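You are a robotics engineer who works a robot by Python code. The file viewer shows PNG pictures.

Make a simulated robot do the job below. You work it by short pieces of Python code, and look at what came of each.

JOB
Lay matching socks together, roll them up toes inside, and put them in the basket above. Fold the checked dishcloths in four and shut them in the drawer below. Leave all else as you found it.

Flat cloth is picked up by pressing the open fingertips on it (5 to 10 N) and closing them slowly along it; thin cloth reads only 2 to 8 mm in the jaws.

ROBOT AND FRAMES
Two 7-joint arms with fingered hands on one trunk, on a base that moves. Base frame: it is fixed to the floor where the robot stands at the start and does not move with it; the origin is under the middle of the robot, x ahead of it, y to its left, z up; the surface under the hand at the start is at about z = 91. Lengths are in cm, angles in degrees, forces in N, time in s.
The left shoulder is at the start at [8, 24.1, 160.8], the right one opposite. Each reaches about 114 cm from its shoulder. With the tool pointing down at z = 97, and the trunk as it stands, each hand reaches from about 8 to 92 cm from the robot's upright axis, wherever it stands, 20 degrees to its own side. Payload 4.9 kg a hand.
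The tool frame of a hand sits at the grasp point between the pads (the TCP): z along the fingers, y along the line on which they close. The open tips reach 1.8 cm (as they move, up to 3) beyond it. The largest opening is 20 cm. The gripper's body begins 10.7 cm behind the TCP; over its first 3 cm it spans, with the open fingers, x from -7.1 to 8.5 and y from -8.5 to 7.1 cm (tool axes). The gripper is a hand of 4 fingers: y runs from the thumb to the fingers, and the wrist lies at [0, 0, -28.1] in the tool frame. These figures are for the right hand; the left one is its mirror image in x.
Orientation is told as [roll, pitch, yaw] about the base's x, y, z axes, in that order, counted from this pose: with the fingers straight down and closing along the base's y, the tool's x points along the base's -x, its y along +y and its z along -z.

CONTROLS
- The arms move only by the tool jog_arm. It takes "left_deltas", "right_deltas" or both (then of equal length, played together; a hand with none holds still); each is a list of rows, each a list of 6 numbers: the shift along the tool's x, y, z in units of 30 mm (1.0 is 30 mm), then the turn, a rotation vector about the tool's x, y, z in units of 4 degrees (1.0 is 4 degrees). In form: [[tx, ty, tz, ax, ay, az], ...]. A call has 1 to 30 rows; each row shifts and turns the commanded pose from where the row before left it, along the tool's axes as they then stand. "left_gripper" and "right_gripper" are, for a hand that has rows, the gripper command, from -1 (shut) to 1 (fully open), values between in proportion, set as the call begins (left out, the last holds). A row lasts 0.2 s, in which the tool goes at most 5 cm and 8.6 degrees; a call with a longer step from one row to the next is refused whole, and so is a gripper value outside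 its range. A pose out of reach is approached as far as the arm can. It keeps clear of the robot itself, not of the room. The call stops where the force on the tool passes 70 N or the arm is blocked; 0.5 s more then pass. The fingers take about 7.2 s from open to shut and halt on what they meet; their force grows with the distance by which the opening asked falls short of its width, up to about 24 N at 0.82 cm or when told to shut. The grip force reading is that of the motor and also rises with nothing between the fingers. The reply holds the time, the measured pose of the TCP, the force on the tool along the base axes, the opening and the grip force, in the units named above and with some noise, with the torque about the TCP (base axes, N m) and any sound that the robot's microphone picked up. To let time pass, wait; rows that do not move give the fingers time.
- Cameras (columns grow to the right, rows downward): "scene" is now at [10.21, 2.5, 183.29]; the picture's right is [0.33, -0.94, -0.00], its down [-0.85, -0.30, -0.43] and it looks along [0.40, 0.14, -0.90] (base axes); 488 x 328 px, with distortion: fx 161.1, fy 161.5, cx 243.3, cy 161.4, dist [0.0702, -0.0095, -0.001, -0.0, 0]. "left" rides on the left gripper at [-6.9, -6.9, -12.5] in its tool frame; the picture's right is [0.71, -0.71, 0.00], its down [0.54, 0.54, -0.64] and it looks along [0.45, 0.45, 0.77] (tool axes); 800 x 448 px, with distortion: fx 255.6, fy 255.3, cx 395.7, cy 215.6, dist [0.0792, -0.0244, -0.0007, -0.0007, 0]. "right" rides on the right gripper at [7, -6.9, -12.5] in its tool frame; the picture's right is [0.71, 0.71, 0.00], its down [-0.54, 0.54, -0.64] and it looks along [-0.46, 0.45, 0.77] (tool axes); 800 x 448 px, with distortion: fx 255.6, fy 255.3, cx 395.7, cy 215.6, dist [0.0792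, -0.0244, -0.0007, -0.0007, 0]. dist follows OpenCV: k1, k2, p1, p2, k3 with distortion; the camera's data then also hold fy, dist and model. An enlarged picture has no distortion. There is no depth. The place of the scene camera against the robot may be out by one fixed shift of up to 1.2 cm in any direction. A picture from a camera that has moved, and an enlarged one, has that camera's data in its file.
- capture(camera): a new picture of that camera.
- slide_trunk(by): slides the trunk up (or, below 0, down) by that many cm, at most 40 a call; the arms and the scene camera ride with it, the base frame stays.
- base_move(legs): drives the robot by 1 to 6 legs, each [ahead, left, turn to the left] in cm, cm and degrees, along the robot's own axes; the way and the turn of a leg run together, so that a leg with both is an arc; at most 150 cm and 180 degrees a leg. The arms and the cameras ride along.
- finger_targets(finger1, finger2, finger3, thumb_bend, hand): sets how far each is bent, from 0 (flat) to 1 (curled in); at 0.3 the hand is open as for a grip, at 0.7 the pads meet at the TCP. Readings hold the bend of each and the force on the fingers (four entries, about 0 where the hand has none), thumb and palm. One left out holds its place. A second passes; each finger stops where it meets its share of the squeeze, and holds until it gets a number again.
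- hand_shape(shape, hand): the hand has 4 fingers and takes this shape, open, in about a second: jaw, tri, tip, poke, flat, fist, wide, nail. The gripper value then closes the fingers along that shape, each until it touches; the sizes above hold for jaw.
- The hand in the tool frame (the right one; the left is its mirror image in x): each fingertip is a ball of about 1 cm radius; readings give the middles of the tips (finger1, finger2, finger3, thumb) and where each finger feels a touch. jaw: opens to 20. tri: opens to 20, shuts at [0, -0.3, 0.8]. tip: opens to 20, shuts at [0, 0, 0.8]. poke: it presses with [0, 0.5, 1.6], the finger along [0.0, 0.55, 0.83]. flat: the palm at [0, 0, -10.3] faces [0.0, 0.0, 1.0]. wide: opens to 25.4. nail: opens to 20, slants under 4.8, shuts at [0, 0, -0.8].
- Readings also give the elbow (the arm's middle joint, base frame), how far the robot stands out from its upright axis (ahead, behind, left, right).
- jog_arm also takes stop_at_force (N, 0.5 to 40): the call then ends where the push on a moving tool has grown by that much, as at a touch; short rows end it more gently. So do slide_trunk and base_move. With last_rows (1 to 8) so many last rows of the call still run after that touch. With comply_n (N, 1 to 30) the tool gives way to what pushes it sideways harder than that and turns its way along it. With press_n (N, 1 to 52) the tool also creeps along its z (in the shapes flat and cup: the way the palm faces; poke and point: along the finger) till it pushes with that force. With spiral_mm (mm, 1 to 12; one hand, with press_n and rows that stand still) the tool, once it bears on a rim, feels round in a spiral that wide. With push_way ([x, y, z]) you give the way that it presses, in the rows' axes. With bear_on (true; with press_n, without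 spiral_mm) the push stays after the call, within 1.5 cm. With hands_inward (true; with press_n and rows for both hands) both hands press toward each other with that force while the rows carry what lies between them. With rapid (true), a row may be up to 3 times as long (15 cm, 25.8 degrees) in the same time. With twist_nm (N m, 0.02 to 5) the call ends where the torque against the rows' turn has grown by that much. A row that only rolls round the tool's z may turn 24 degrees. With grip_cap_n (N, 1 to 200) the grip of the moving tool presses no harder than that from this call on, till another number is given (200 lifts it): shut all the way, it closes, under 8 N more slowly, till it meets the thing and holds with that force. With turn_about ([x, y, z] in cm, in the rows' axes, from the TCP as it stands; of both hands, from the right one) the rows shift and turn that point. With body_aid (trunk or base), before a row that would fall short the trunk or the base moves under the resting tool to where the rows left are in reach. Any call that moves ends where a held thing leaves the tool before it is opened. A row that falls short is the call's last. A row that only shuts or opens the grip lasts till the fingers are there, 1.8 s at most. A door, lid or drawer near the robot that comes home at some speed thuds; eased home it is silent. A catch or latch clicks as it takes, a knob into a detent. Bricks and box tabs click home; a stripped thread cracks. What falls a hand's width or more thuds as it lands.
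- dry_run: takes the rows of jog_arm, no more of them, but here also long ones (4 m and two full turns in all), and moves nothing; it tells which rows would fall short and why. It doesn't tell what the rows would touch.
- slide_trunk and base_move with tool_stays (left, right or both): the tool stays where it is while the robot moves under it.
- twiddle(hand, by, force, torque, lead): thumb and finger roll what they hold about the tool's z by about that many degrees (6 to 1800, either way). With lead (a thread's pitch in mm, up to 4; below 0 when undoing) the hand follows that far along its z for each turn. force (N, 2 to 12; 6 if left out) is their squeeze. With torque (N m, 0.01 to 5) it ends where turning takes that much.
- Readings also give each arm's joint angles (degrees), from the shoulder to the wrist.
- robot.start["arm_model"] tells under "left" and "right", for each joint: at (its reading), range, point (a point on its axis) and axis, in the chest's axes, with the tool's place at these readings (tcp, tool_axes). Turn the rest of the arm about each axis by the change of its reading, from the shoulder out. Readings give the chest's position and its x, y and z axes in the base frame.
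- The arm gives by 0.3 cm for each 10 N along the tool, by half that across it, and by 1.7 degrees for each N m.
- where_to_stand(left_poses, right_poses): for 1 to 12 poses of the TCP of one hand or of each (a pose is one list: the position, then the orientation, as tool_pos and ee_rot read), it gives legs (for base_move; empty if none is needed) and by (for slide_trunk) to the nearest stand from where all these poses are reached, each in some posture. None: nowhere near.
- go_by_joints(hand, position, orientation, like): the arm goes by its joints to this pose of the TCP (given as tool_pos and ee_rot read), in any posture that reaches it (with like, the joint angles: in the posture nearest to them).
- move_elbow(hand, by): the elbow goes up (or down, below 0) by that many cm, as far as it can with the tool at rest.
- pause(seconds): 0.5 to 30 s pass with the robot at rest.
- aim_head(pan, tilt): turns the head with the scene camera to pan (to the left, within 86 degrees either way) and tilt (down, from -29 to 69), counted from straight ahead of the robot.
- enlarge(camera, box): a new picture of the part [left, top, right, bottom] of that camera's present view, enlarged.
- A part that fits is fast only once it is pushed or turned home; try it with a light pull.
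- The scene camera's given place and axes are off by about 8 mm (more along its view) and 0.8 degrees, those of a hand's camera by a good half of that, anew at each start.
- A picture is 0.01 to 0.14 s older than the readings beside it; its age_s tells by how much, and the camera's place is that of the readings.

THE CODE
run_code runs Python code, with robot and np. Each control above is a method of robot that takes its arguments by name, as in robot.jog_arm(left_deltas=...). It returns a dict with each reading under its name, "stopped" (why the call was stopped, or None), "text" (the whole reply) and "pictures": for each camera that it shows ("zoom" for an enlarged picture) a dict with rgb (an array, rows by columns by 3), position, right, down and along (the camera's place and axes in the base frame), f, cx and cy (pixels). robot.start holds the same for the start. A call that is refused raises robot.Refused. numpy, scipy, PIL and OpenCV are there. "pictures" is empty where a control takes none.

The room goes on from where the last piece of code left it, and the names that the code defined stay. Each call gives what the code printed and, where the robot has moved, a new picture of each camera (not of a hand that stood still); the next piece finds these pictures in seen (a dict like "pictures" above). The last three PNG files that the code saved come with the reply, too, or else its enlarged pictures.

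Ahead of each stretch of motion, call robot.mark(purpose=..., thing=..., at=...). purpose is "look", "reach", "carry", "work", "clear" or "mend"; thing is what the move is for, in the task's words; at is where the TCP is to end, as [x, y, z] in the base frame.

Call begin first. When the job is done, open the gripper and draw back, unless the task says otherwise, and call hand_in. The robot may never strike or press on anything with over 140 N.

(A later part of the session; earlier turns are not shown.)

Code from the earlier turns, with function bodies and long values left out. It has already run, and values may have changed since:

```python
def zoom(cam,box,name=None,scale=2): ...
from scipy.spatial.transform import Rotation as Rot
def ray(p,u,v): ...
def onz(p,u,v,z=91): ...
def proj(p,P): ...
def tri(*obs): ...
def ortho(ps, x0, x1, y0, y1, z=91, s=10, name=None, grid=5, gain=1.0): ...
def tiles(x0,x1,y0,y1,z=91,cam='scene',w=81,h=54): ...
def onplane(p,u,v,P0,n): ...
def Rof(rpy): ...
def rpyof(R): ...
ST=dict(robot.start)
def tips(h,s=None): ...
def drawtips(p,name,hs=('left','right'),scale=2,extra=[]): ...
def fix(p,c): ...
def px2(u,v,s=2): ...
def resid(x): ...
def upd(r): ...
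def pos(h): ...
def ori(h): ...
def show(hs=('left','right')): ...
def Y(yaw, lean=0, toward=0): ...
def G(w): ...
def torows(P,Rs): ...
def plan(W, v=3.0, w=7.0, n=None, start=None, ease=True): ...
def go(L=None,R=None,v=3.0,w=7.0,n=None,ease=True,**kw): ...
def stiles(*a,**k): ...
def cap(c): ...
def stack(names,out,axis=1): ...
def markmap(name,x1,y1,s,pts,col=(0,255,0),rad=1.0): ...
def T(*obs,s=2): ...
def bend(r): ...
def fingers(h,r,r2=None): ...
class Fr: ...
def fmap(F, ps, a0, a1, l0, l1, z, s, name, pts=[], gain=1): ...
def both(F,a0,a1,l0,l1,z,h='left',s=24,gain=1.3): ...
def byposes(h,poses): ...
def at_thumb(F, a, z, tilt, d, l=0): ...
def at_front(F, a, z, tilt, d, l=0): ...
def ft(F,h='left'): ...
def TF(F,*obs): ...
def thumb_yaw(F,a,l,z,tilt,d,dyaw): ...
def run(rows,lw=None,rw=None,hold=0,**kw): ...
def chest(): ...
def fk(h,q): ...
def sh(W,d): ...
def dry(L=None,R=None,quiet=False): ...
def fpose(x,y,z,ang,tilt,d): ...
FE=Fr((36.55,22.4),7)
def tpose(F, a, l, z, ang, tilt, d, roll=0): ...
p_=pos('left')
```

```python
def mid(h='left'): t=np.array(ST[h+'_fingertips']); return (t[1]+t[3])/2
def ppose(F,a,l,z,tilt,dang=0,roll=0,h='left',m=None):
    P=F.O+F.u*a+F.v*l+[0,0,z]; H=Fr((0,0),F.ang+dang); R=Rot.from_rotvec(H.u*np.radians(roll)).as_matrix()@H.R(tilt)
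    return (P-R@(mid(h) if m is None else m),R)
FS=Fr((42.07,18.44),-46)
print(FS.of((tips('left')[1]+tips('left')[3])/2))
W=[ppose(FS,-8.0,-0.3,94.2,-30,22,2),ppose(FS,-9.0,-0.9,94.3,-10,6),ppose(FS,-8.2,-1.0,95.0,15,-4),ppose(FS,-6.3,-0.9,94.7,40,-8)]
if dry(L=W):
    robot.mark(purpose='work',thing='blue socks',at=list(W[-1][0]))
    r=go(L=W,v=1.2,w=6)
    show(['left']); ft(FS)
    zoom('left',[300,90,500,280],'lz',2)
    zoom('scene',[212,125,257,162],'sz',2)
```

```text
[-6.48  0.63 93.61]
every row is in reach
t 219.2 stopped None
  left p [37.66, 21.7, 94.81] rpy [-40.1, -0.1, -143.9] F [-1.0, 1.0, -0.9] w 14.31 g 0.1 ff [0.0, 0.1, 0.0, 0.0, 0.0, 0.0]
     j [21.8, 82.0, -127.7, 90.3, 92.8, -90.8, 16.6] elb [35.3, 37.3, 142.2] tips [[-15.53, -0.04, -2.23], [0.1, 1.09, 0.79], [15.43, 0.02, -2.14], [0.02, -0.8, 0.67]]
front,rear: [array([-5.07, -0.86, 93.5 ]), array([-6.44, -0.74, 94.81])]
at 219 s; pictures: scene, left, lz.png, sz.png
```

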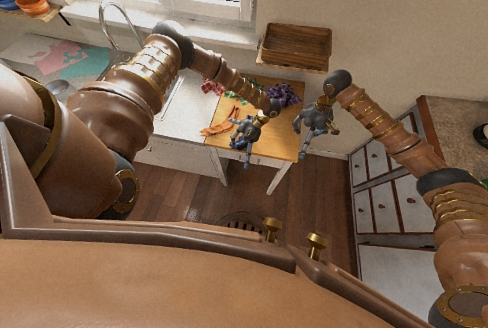

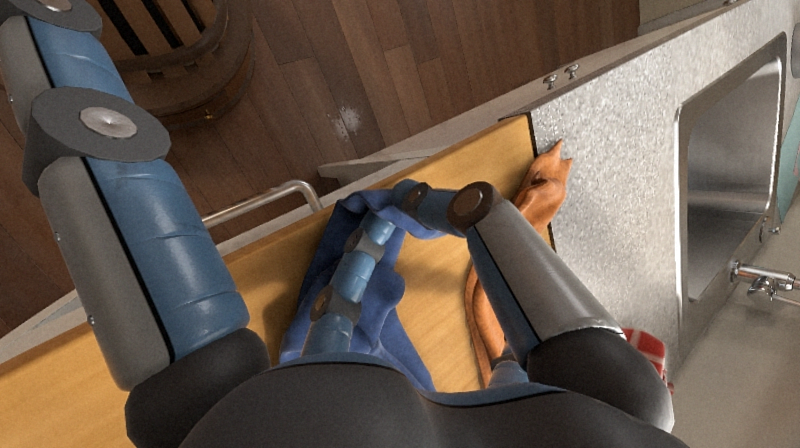

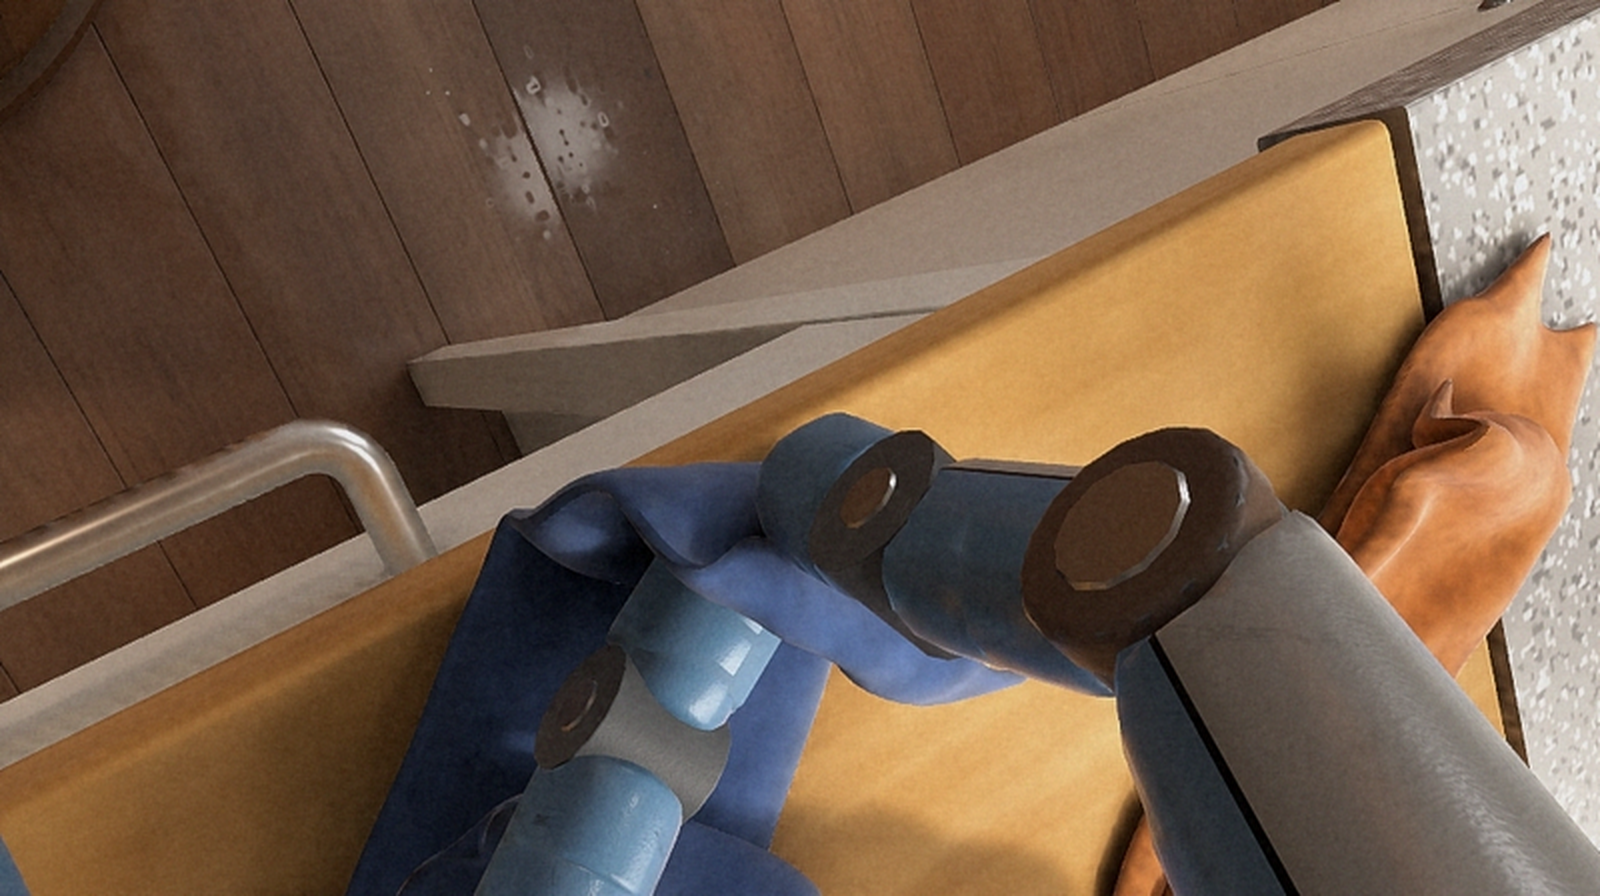

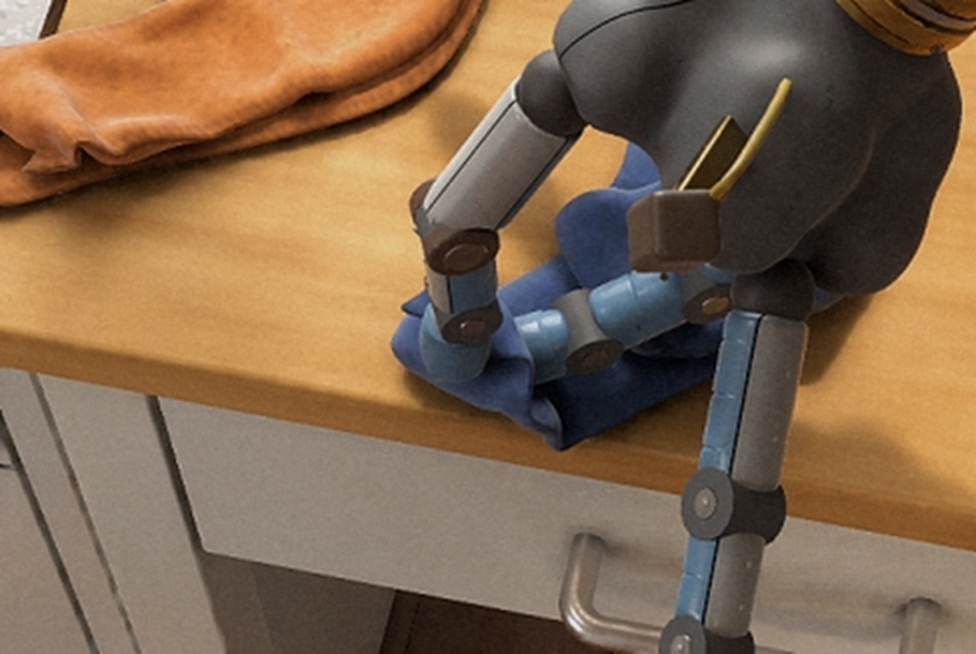

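```python
W=[ppose(FS,-5.0,-1.6,94.4,42,-25),ppose(FS,-4.2,-2.2,94.1,45,-45)]
if dry(L=W):
    robot.mark(purpose='work',thing='blue socks',at=list(W[-1][0]))
    r=go(L=W,v=1.0,w=6)
    show(['left']); ft(FS)
    zoom('left',[300,90,500,280],'lz',2)
    zoom('scene',[212,125,257,162],'sz',2)
```

```text
every row is in reach
t 221.5 stopped None
  left p [37.47, 19.46, 94.81] rpy [-45.1, 0.3, 179.1] F [-0.1, 1.1, -1.4] w 14.31 g 0.0 ff [0.1, 0.0, 0.0, 0.0, 0.1, 0.1]
     j [10.8, 84.7, -135.2, 100.8, 77.8, -92.3, 6.5] elb [37.3, 29.5, 143.7] tips [[-15.53, -0.04, -2.23], [0.1, 1.09, 0.79], [15.43, 0.02, -2.14], [0.02, -0.8, 0.67]]
front,rear: [array([-3.71, -2.67, 93.48]), array([-4.65, -1.85, 94.9 ])]
at 221 s; pictures: scene, left, lz.png, sz.png
```

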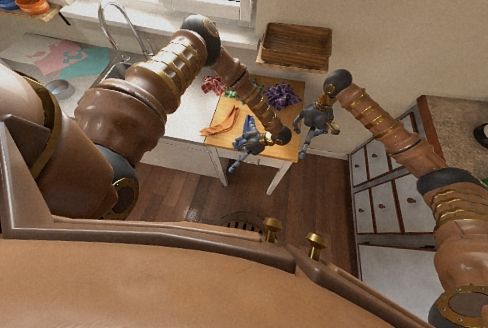

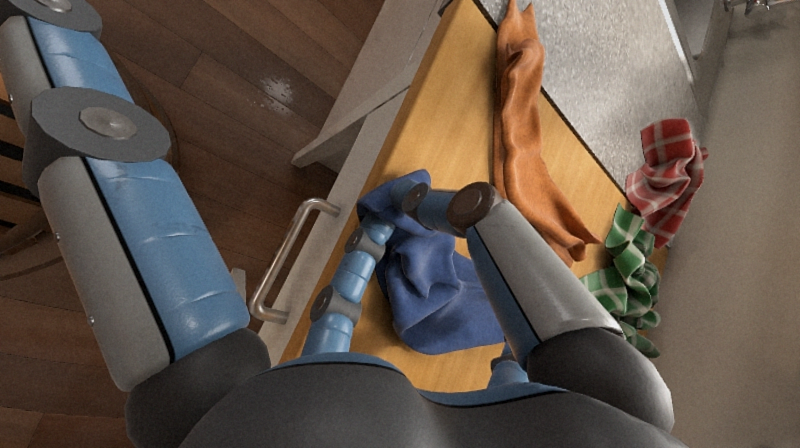

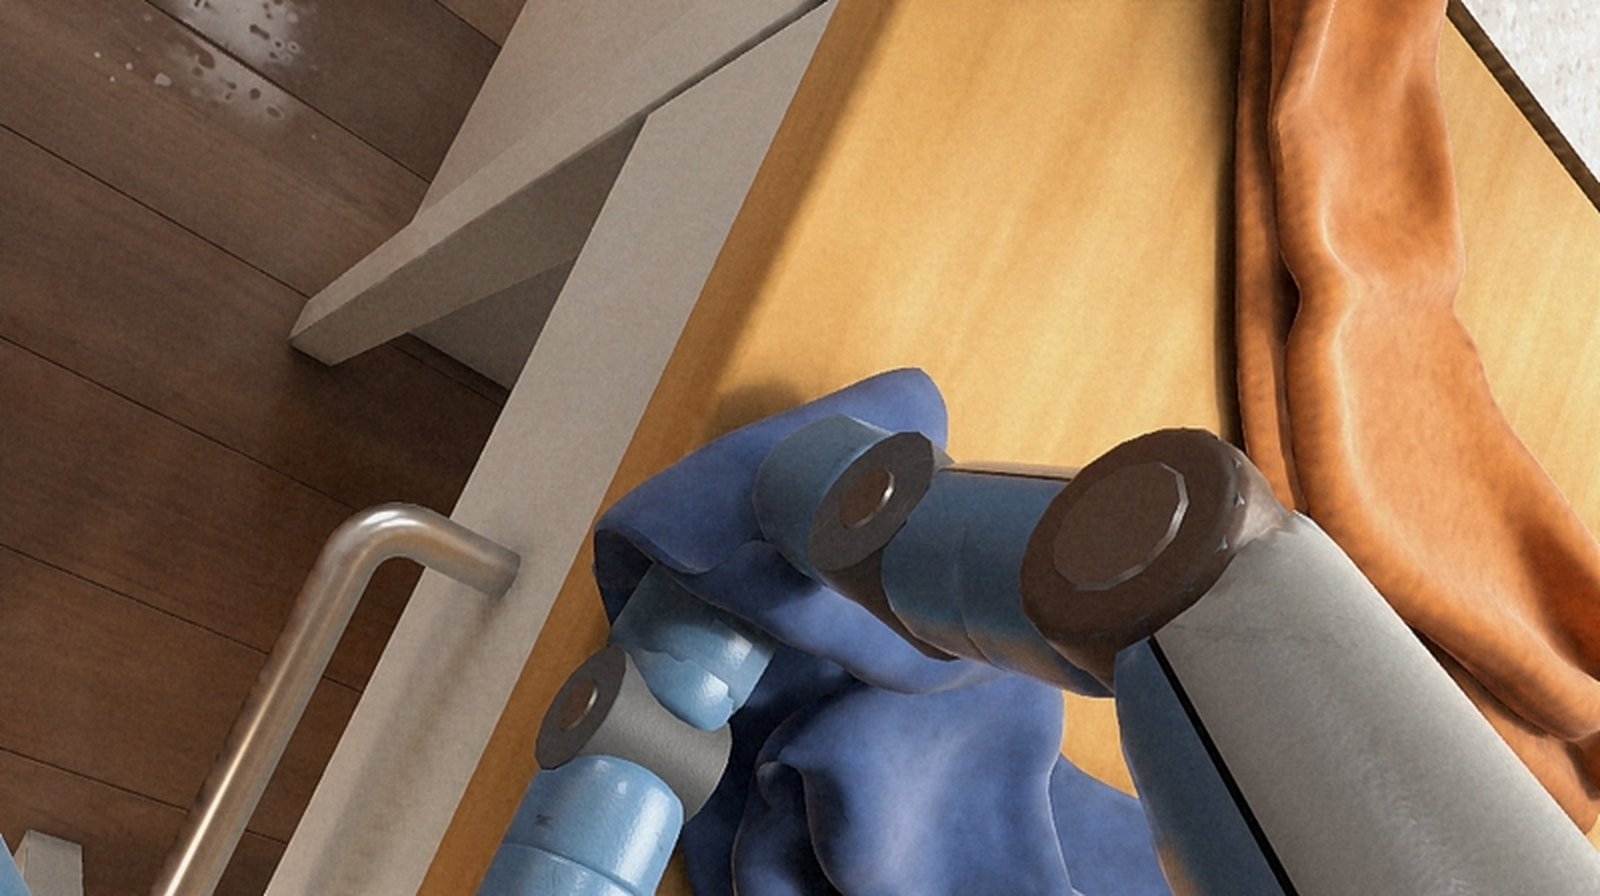

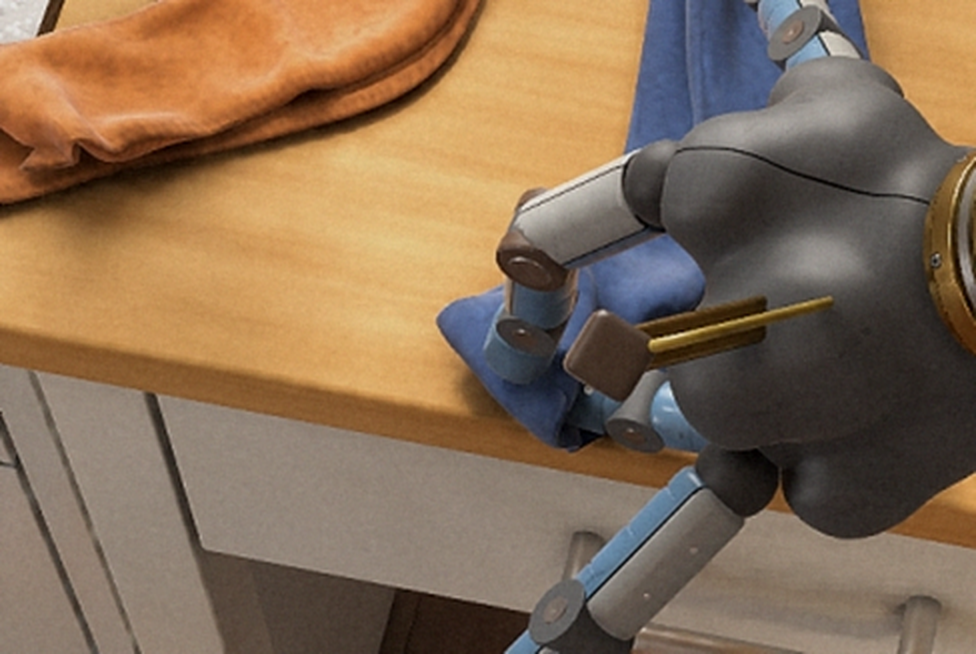

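```python
robot.mark(purpose='clear',thing='blue socks',at=[37,17,98])
r=upd(robot.finger_targets(hand='left',thumb_bend=0.6))
m0=np.array([0,0,.8]); p_=pos('left')
r=go(L=[(p_+[-0.6,-2.0,0.0],None),(p_+[-1.0,-4.0,1.0],None),ppose(FS,-3,-4,99,15,-20,m=m0),ppose(FS,-7,-2,98,-10,15,m=m0)],v=1.5,w=6.5)
show(['left']); ft(FS)
zoom('left',[300,90,520,320],'lz',2)
both(FS,-14,14,-10,10,92.3,s=24)
```

```text
STOPPED: stopped in row 2 (left hand): the held thing left the tool; the commanded pose is now the measured one
t 223.4 stopped stopped in row 2 (left hand): the held thing left the tool; the commanded pose is now the measured one
  left p [37.27, 18.91, 94.79] rpy [-45.1, 0.3, 179.1] F [-1.5, 1.2, -1.5] w 14.59 g 0.1 ff [0.0, 0.0, 0.0, 0.0, 0.0, 0.1]
     j [10.3, 84.4, -134.8, 100.6, 78.1, -92.6, 6.8] elb [37.3, 29.1, 143.5] tips [[-15.53, -0.04, -2.23], [-0.01, 0.31, 0.32], [15.43, 0.02, -2.14], [-0.01, -3.03, 0.91]]
front,rear: [array([-3.68, -3.13, 94.34]), array([-5.66, -1.17, 96.29])]
at 224 s; pictures: scene, left, lz.png, o.png
```

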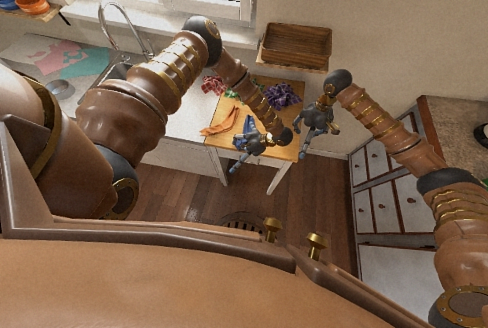

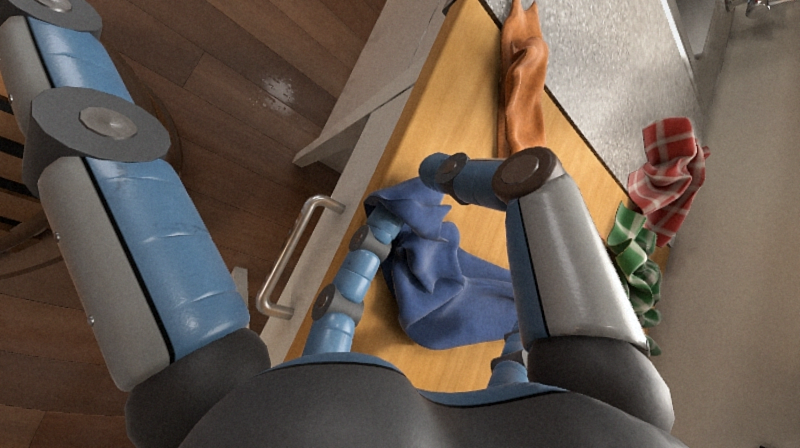

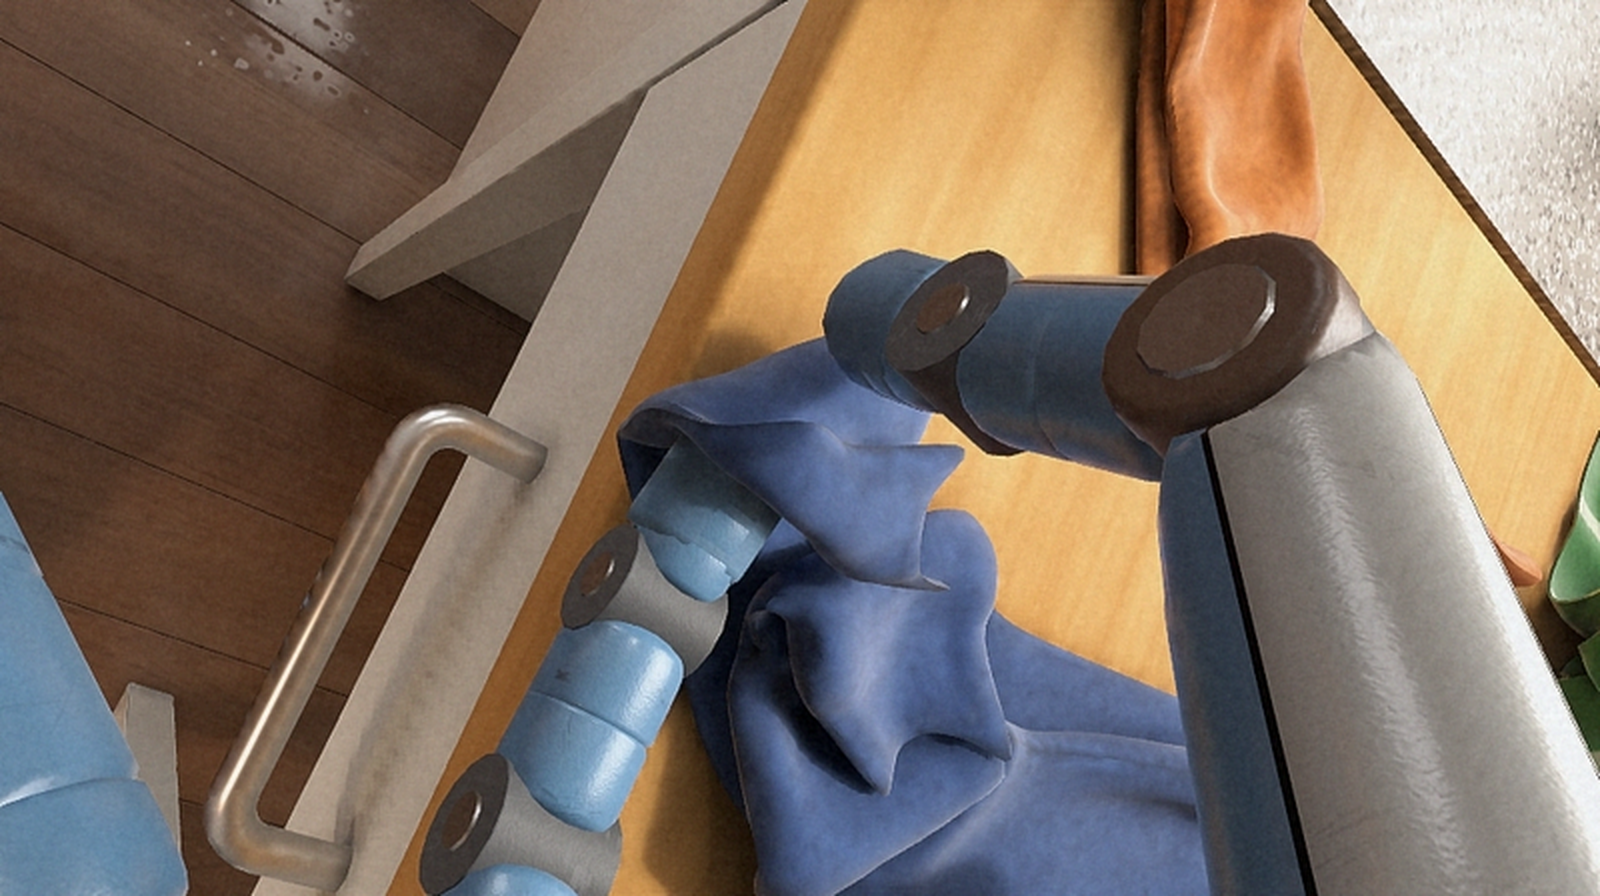

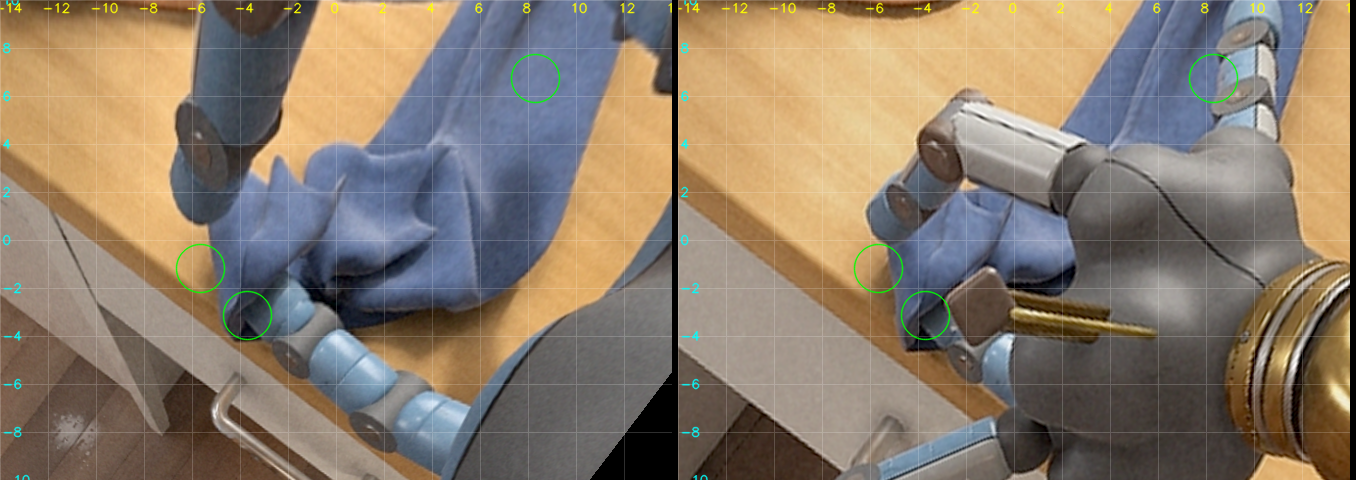

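```python
p_=pos('left')
r=go(L=[(p_+[0.0,-1.3,-0.9],None),(p_+[0,-3.6,-0.7],None),(p_+[0,-4.6,1.5],None),ppose(FS,-3,-4,99.5,15,-20,m=m0),ppose(FS,-7,-2,98.5,-10,12,m=m0)],v=1.4,w=6.5)
show(['left']); ft(FS)
zoom('left',[300,90,520,320],'lz',2)
both(FS,-14,14,-10,10,92.3,s=24)
```

```text
t 228.8 stopped None
  left p [35.68, 22.22, 99.31] rpy [10.0, 0.0, -124.1] F [0.2, 0.1, 0.6] w 14.67 g 0.1 ff [0.0, 0.1, 0.1, 0.0, 0.0, 0.1]
     j [60.4, 83.3, -123.2, 129.0, 54.7, -62.3, 44.7] elb [18.1, 60.8, 143.4] tips [[-15.53, -0.04, -2.23], [-0.01, 0.31, 0.32], [15.43, 0.02, -2.14], [0.05, -3.49, 0.85]]
front,rear: [array([-6.8 , -1.91, 99.05]), array([-10.39,  -2.6 ,  97.87])]
at 229 s; pictures: scene, left, lz.png, o.png
```

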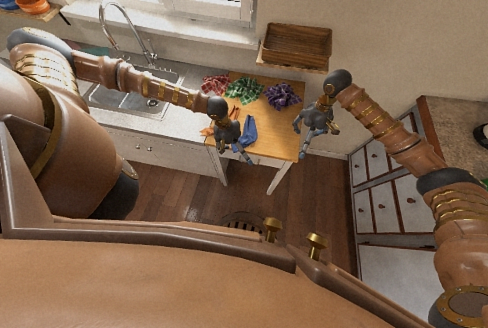

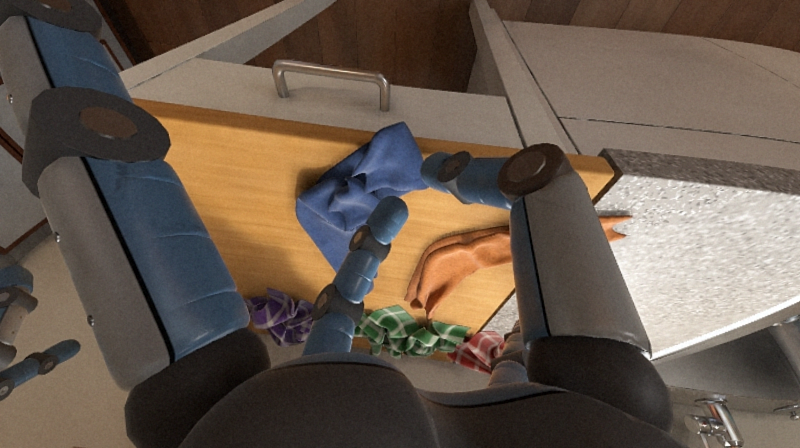

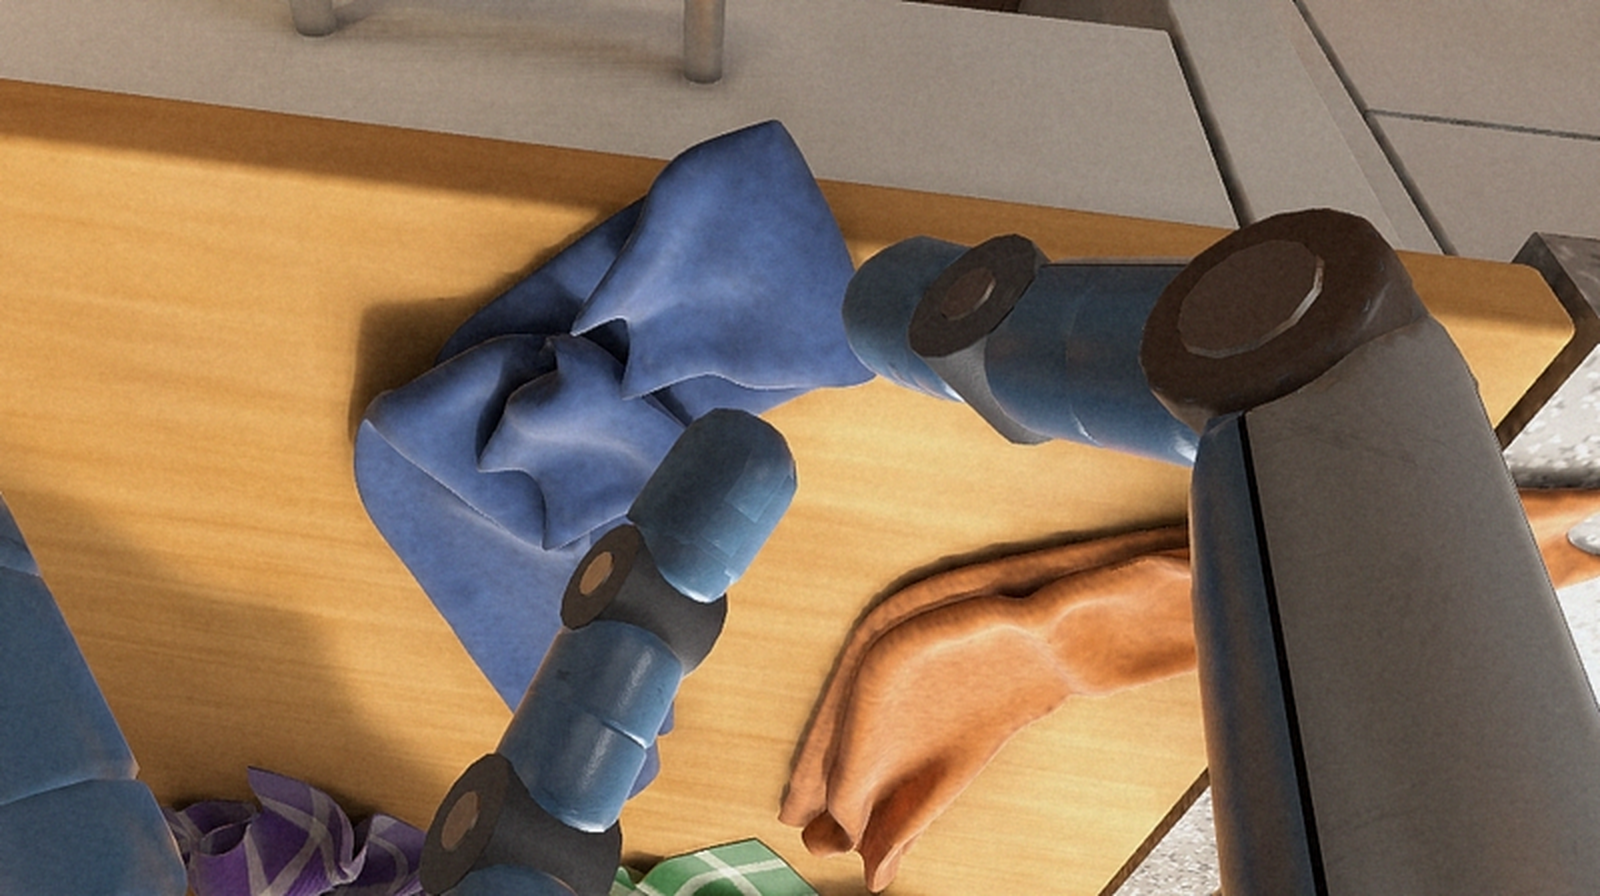

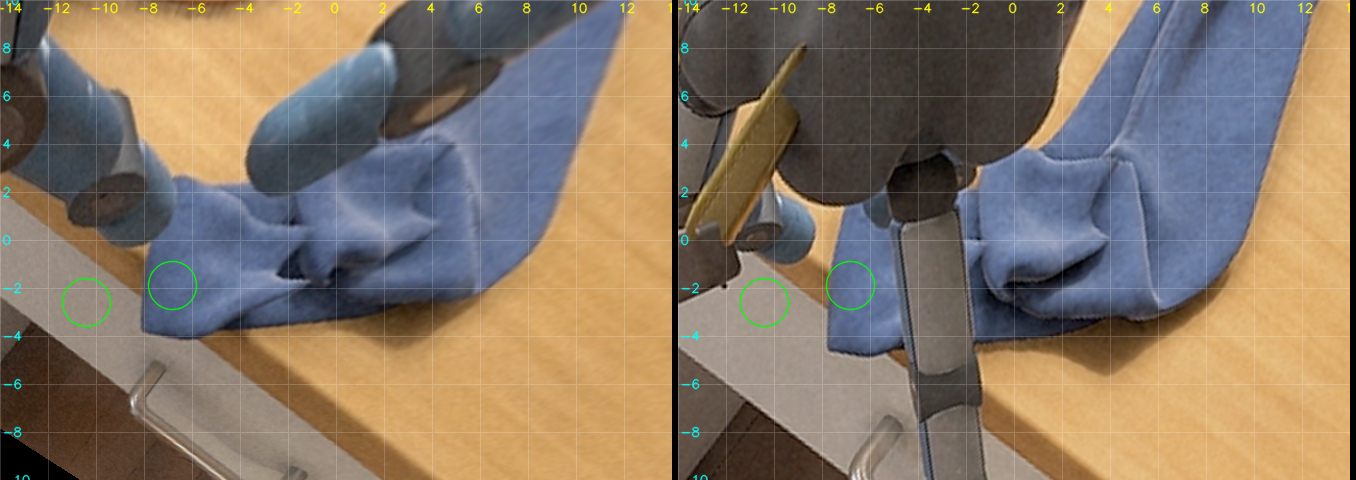

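```python
import inspect
show(['left','right'])
print(tips('left'))
p=cap('scene'); 
from PIL import Image
Image.fromarray(p['rgb']).resize((1464,984),Image.LANCZOS).save('s.png')
pl=cap('left'); Image.fromarray(pl['rgb']).resize((1600,896),Image.LANCZOS).save('l.png')
zoom('scene',[212,125,257,162],'a',2)
```

```text
t 228.8 stopped None
  left p [35.68, 22.22, 99.31] rpy [10.0, 0.0, -124.1] F [0.2, 0.1, 0.6] w 14.67 g 0.1 ff [0.0, 0.1, 0.1, 0.0, 0.0, 0.1]
     j [60.4, 83.3, -123.2, 129.0, 54.7, -62.3, 44.7] elb [18.1, 60.8, 143.4] tips [[-15.53, -0.04, -2.23], [-0.01, 0.31, 0.32], [15.43, 0.02, -2.14], [0.05, -3.49, 0.85]]
  right p [50.29, -11.96, 103.88] rpy [-0.2, -0.1, -0.1] F [0.1, -0.5, 0.5] w 4.6 g 0.2 ff [0.0, 0.0, 0.1, 0.0, 0.0, 0.1]
     j [39.5, 57.5, -85.6, 102.0, 58.3, -100.1, -31.7] elb [25.1, -45.0, 127.1] tips [[14.64, -0.02, -1.28], [-0.02, 3.32, 0.77], [-14.58, 0.03, -1.31], [-0.02, -3.3, 0.79]]
[[ 26.62   9.6  101.5 ]
 [ 35.97  22.01  99.05]
 [ 44.04  35.19 101.42]
 [ 32.98  24.11  97.87]]
at 229 s; pictures: s.png, l.png, a.png
```

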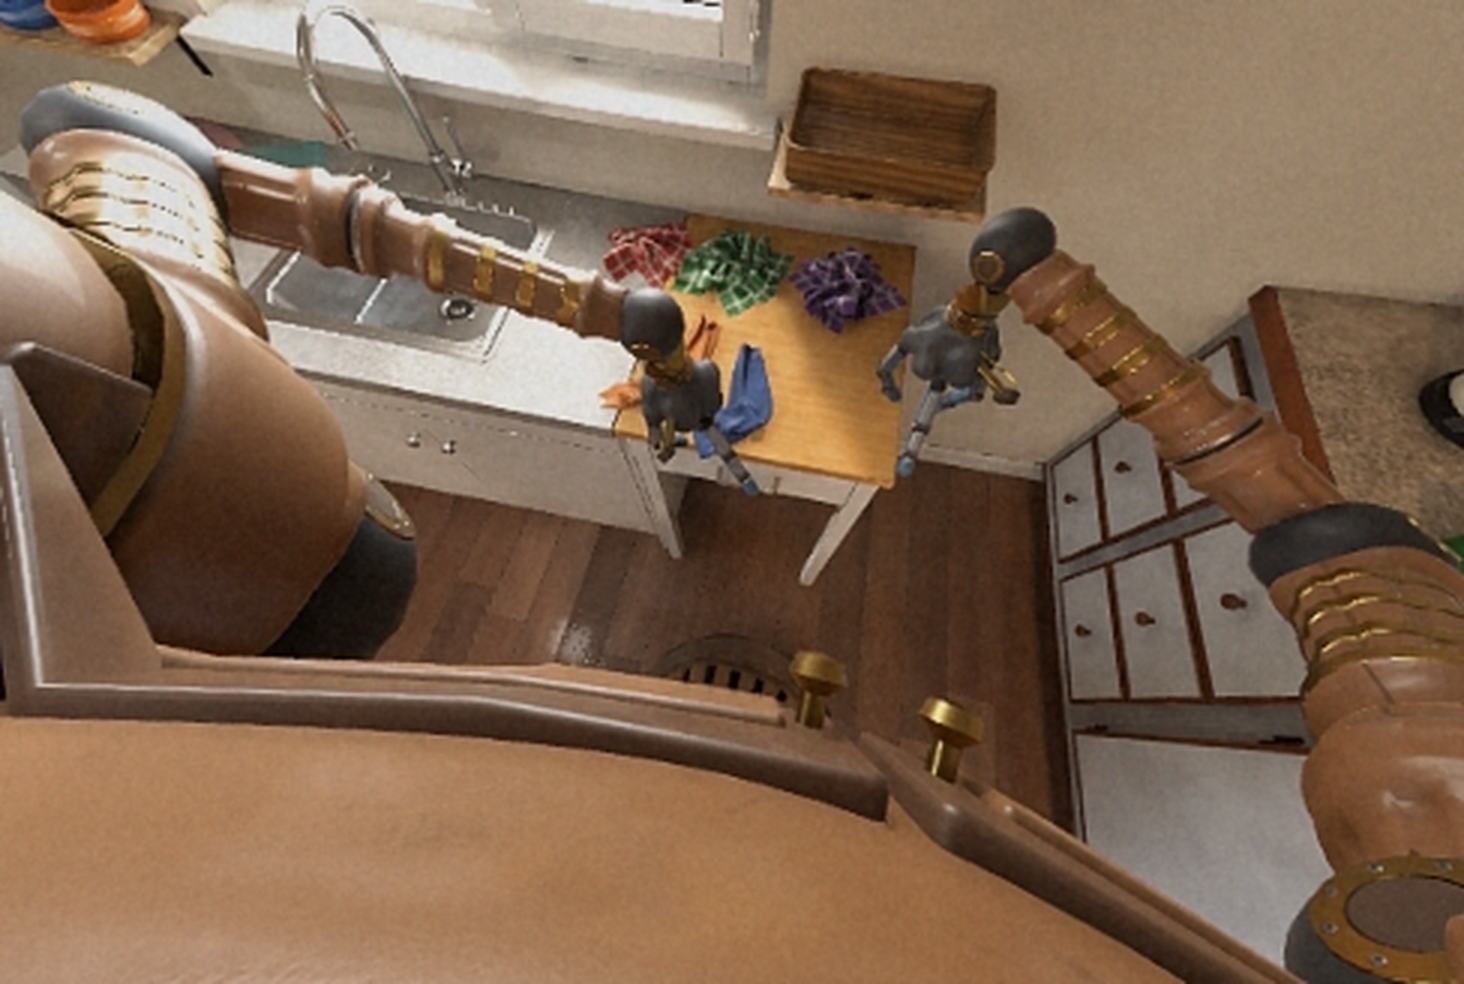

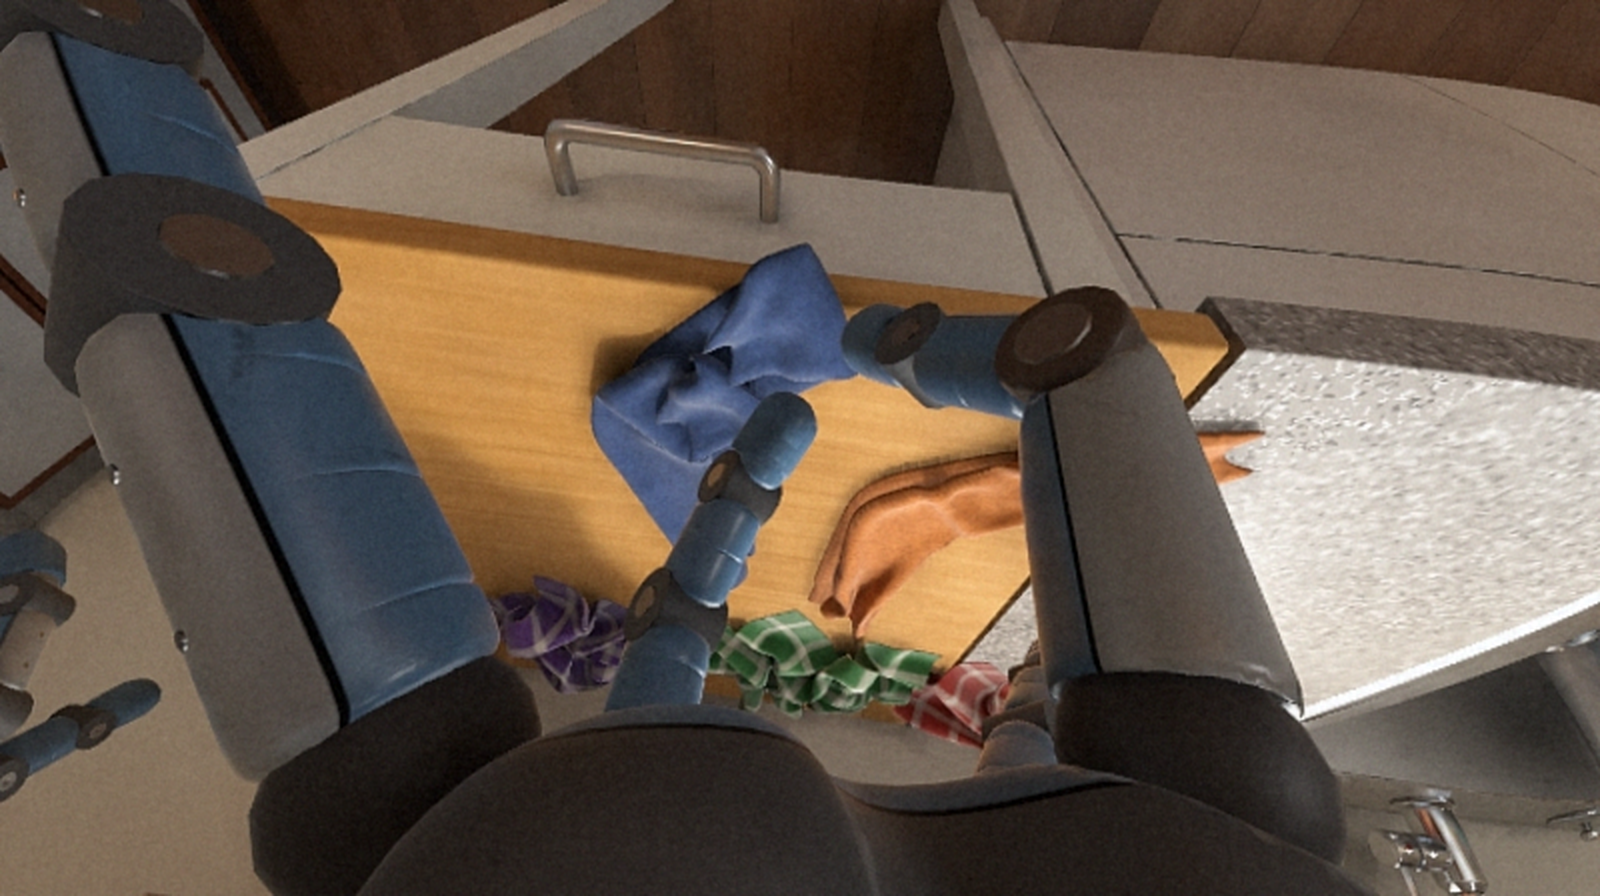

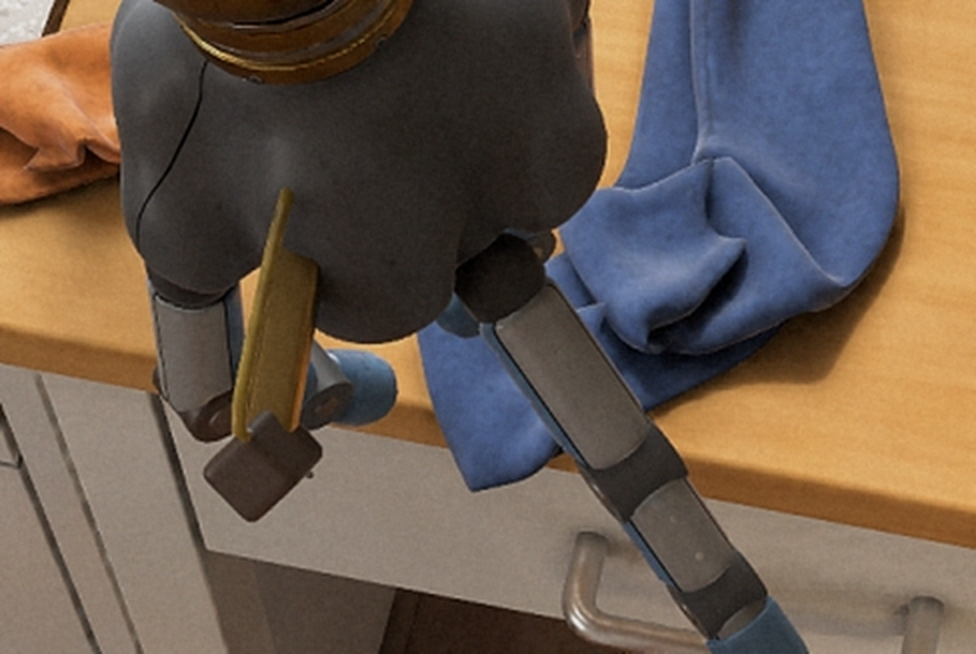

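```python
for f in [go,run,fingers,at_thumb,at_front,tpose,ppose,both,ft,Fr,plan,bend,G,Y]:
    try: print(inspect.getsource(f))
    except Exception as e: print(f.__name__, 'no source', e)
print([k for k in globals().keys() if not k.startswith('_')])
zoom('left',[270,90,470,280],'b',2)
both(FS,-14,16,-12,12,92.5)
```

```text
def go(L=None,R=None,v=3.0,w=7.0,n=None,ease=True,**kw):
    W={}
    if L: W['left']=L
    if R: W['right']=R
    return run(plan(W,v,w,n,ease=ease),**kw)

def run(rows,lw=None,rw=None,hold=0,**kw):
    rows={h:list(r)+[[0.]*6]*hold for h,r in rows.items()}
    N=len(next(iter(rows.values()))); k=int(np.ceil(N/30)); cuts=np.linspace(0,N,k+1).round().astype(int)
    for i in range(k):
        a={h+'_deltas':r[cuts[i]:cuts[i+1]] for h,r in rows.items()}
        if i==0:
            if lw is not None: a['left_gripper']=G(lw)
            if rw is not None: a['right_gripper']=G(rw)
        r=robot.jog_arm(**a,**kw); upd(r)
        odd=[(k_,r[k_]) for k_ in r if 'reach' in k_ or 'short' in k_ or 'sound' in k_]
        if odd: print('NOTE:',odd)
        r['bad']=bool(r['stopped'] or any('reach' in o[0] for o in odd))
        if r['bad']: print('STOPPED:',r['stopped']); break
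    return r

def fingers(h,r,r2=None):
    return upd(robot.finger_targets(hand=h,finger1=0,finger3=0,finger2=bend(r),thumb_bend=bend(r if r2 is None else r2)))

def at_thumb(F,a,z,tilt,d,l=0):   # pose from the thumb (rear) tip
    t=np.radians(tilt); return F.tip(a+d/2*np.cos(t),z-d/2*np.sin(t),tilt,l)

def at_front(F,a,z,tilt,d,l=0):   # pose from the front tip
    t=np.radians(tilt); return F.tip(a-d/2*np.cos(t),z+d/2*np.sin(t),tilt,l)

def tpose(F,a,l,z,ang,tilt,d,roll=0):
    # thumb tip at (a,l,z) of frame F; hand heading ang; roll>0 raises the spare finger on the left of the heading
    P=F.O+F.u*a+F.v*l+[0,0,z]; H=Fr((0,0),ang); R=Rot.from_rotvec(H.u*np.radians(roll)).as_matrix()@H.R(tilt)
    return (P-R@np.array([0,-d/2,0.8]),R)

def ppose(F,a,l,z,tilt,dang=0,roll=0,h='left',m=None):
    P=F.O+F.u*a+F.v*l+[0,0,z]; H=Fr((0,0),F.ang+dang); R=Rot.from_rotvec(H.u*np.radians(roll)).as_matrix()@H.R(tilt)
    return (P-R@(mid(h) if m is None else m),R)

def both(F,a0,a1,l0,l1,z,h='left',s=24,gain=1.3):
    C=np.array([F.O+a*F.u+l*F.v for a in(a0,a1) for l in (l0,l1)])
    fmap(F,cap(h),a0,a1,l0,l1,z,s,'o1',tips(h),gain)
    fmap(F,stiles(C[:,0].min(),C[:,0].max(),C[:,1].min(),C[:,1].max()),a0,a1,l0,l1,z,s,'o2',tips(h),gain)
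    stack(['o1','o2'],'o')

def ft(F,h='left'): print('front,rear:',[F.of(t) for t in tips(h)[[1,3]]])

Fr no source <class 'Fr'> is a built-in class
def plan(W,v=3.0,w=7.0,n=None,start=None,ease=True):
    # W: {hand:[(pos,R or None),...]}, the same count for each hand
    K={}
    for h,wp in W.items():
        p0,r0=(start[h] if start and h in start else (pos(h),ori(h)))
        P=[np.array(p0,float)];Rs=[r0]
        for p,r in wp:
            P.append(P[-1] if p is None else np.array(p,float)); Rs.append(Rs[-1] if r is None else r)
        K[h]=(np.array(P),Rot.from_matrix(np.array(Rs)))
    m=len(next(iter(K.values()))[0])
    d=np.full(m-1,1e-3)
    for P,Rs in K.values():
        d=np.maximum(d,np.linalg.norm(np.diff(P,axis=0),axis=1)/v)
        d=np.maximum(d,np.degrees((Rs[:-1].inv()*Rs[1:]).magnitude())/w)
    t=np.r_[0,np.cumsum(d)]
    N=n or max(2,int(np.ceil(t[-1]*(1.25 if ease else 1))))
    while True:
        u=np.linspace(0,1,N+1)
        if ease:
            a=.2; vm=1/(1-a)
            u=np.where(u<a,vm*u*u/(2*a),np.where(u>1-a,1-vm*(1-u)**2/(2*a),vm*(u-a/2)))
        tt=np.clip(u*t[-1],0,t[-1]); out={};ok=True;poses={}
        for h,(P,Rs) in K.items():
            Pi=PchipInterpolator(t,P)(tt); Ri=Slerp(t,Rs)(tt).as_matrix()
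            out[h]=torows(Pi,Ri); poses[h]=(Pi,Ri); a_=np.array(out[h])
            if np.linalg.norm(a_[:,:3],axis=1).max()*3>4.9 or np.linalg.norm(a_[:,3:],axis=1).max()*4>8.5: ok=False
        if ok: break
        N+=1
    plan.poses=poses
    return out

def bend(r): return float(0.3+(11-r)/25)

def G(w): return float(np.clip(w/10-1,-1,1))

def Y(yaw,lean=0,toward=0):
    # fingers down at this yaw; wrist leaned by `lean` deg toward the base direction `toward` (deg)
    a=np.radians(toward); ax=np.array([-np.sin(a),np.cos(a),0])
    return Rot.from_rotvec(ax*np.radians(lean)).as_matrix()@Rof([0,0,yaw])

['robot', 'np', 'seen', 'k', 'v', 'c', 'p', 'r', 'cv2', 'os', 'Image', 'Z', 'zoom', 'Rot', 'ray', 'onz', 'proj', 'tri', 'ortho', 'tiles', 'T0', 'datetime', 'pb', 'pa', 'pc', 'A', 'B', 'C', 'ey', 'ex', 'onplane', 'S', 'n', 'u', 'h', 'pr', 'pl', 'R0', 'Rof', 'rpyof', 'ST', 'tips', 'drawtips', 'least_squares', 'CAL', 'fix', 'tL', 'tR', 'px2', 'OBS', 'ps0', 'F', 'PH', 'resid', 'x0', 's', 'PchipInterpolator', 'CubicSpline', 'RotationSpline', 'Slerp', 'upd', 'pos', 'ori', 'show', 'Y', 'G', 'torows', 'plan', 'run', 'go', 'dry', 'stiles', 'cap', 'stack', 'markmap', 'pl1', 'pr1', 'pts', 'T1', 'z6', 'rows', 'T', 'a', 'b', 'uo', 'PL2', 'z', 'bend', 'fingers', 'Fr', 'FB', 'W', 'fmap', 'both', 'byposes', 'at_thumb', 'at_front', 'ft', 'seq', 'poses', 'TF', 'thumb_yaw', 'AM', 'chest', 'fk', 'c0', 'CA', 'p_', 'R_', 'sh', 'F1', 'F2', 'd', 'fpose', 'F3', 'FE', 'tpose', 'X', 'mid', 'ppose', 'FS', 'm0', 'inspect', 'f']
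at 229 s; pictures: b.png, o.png
```

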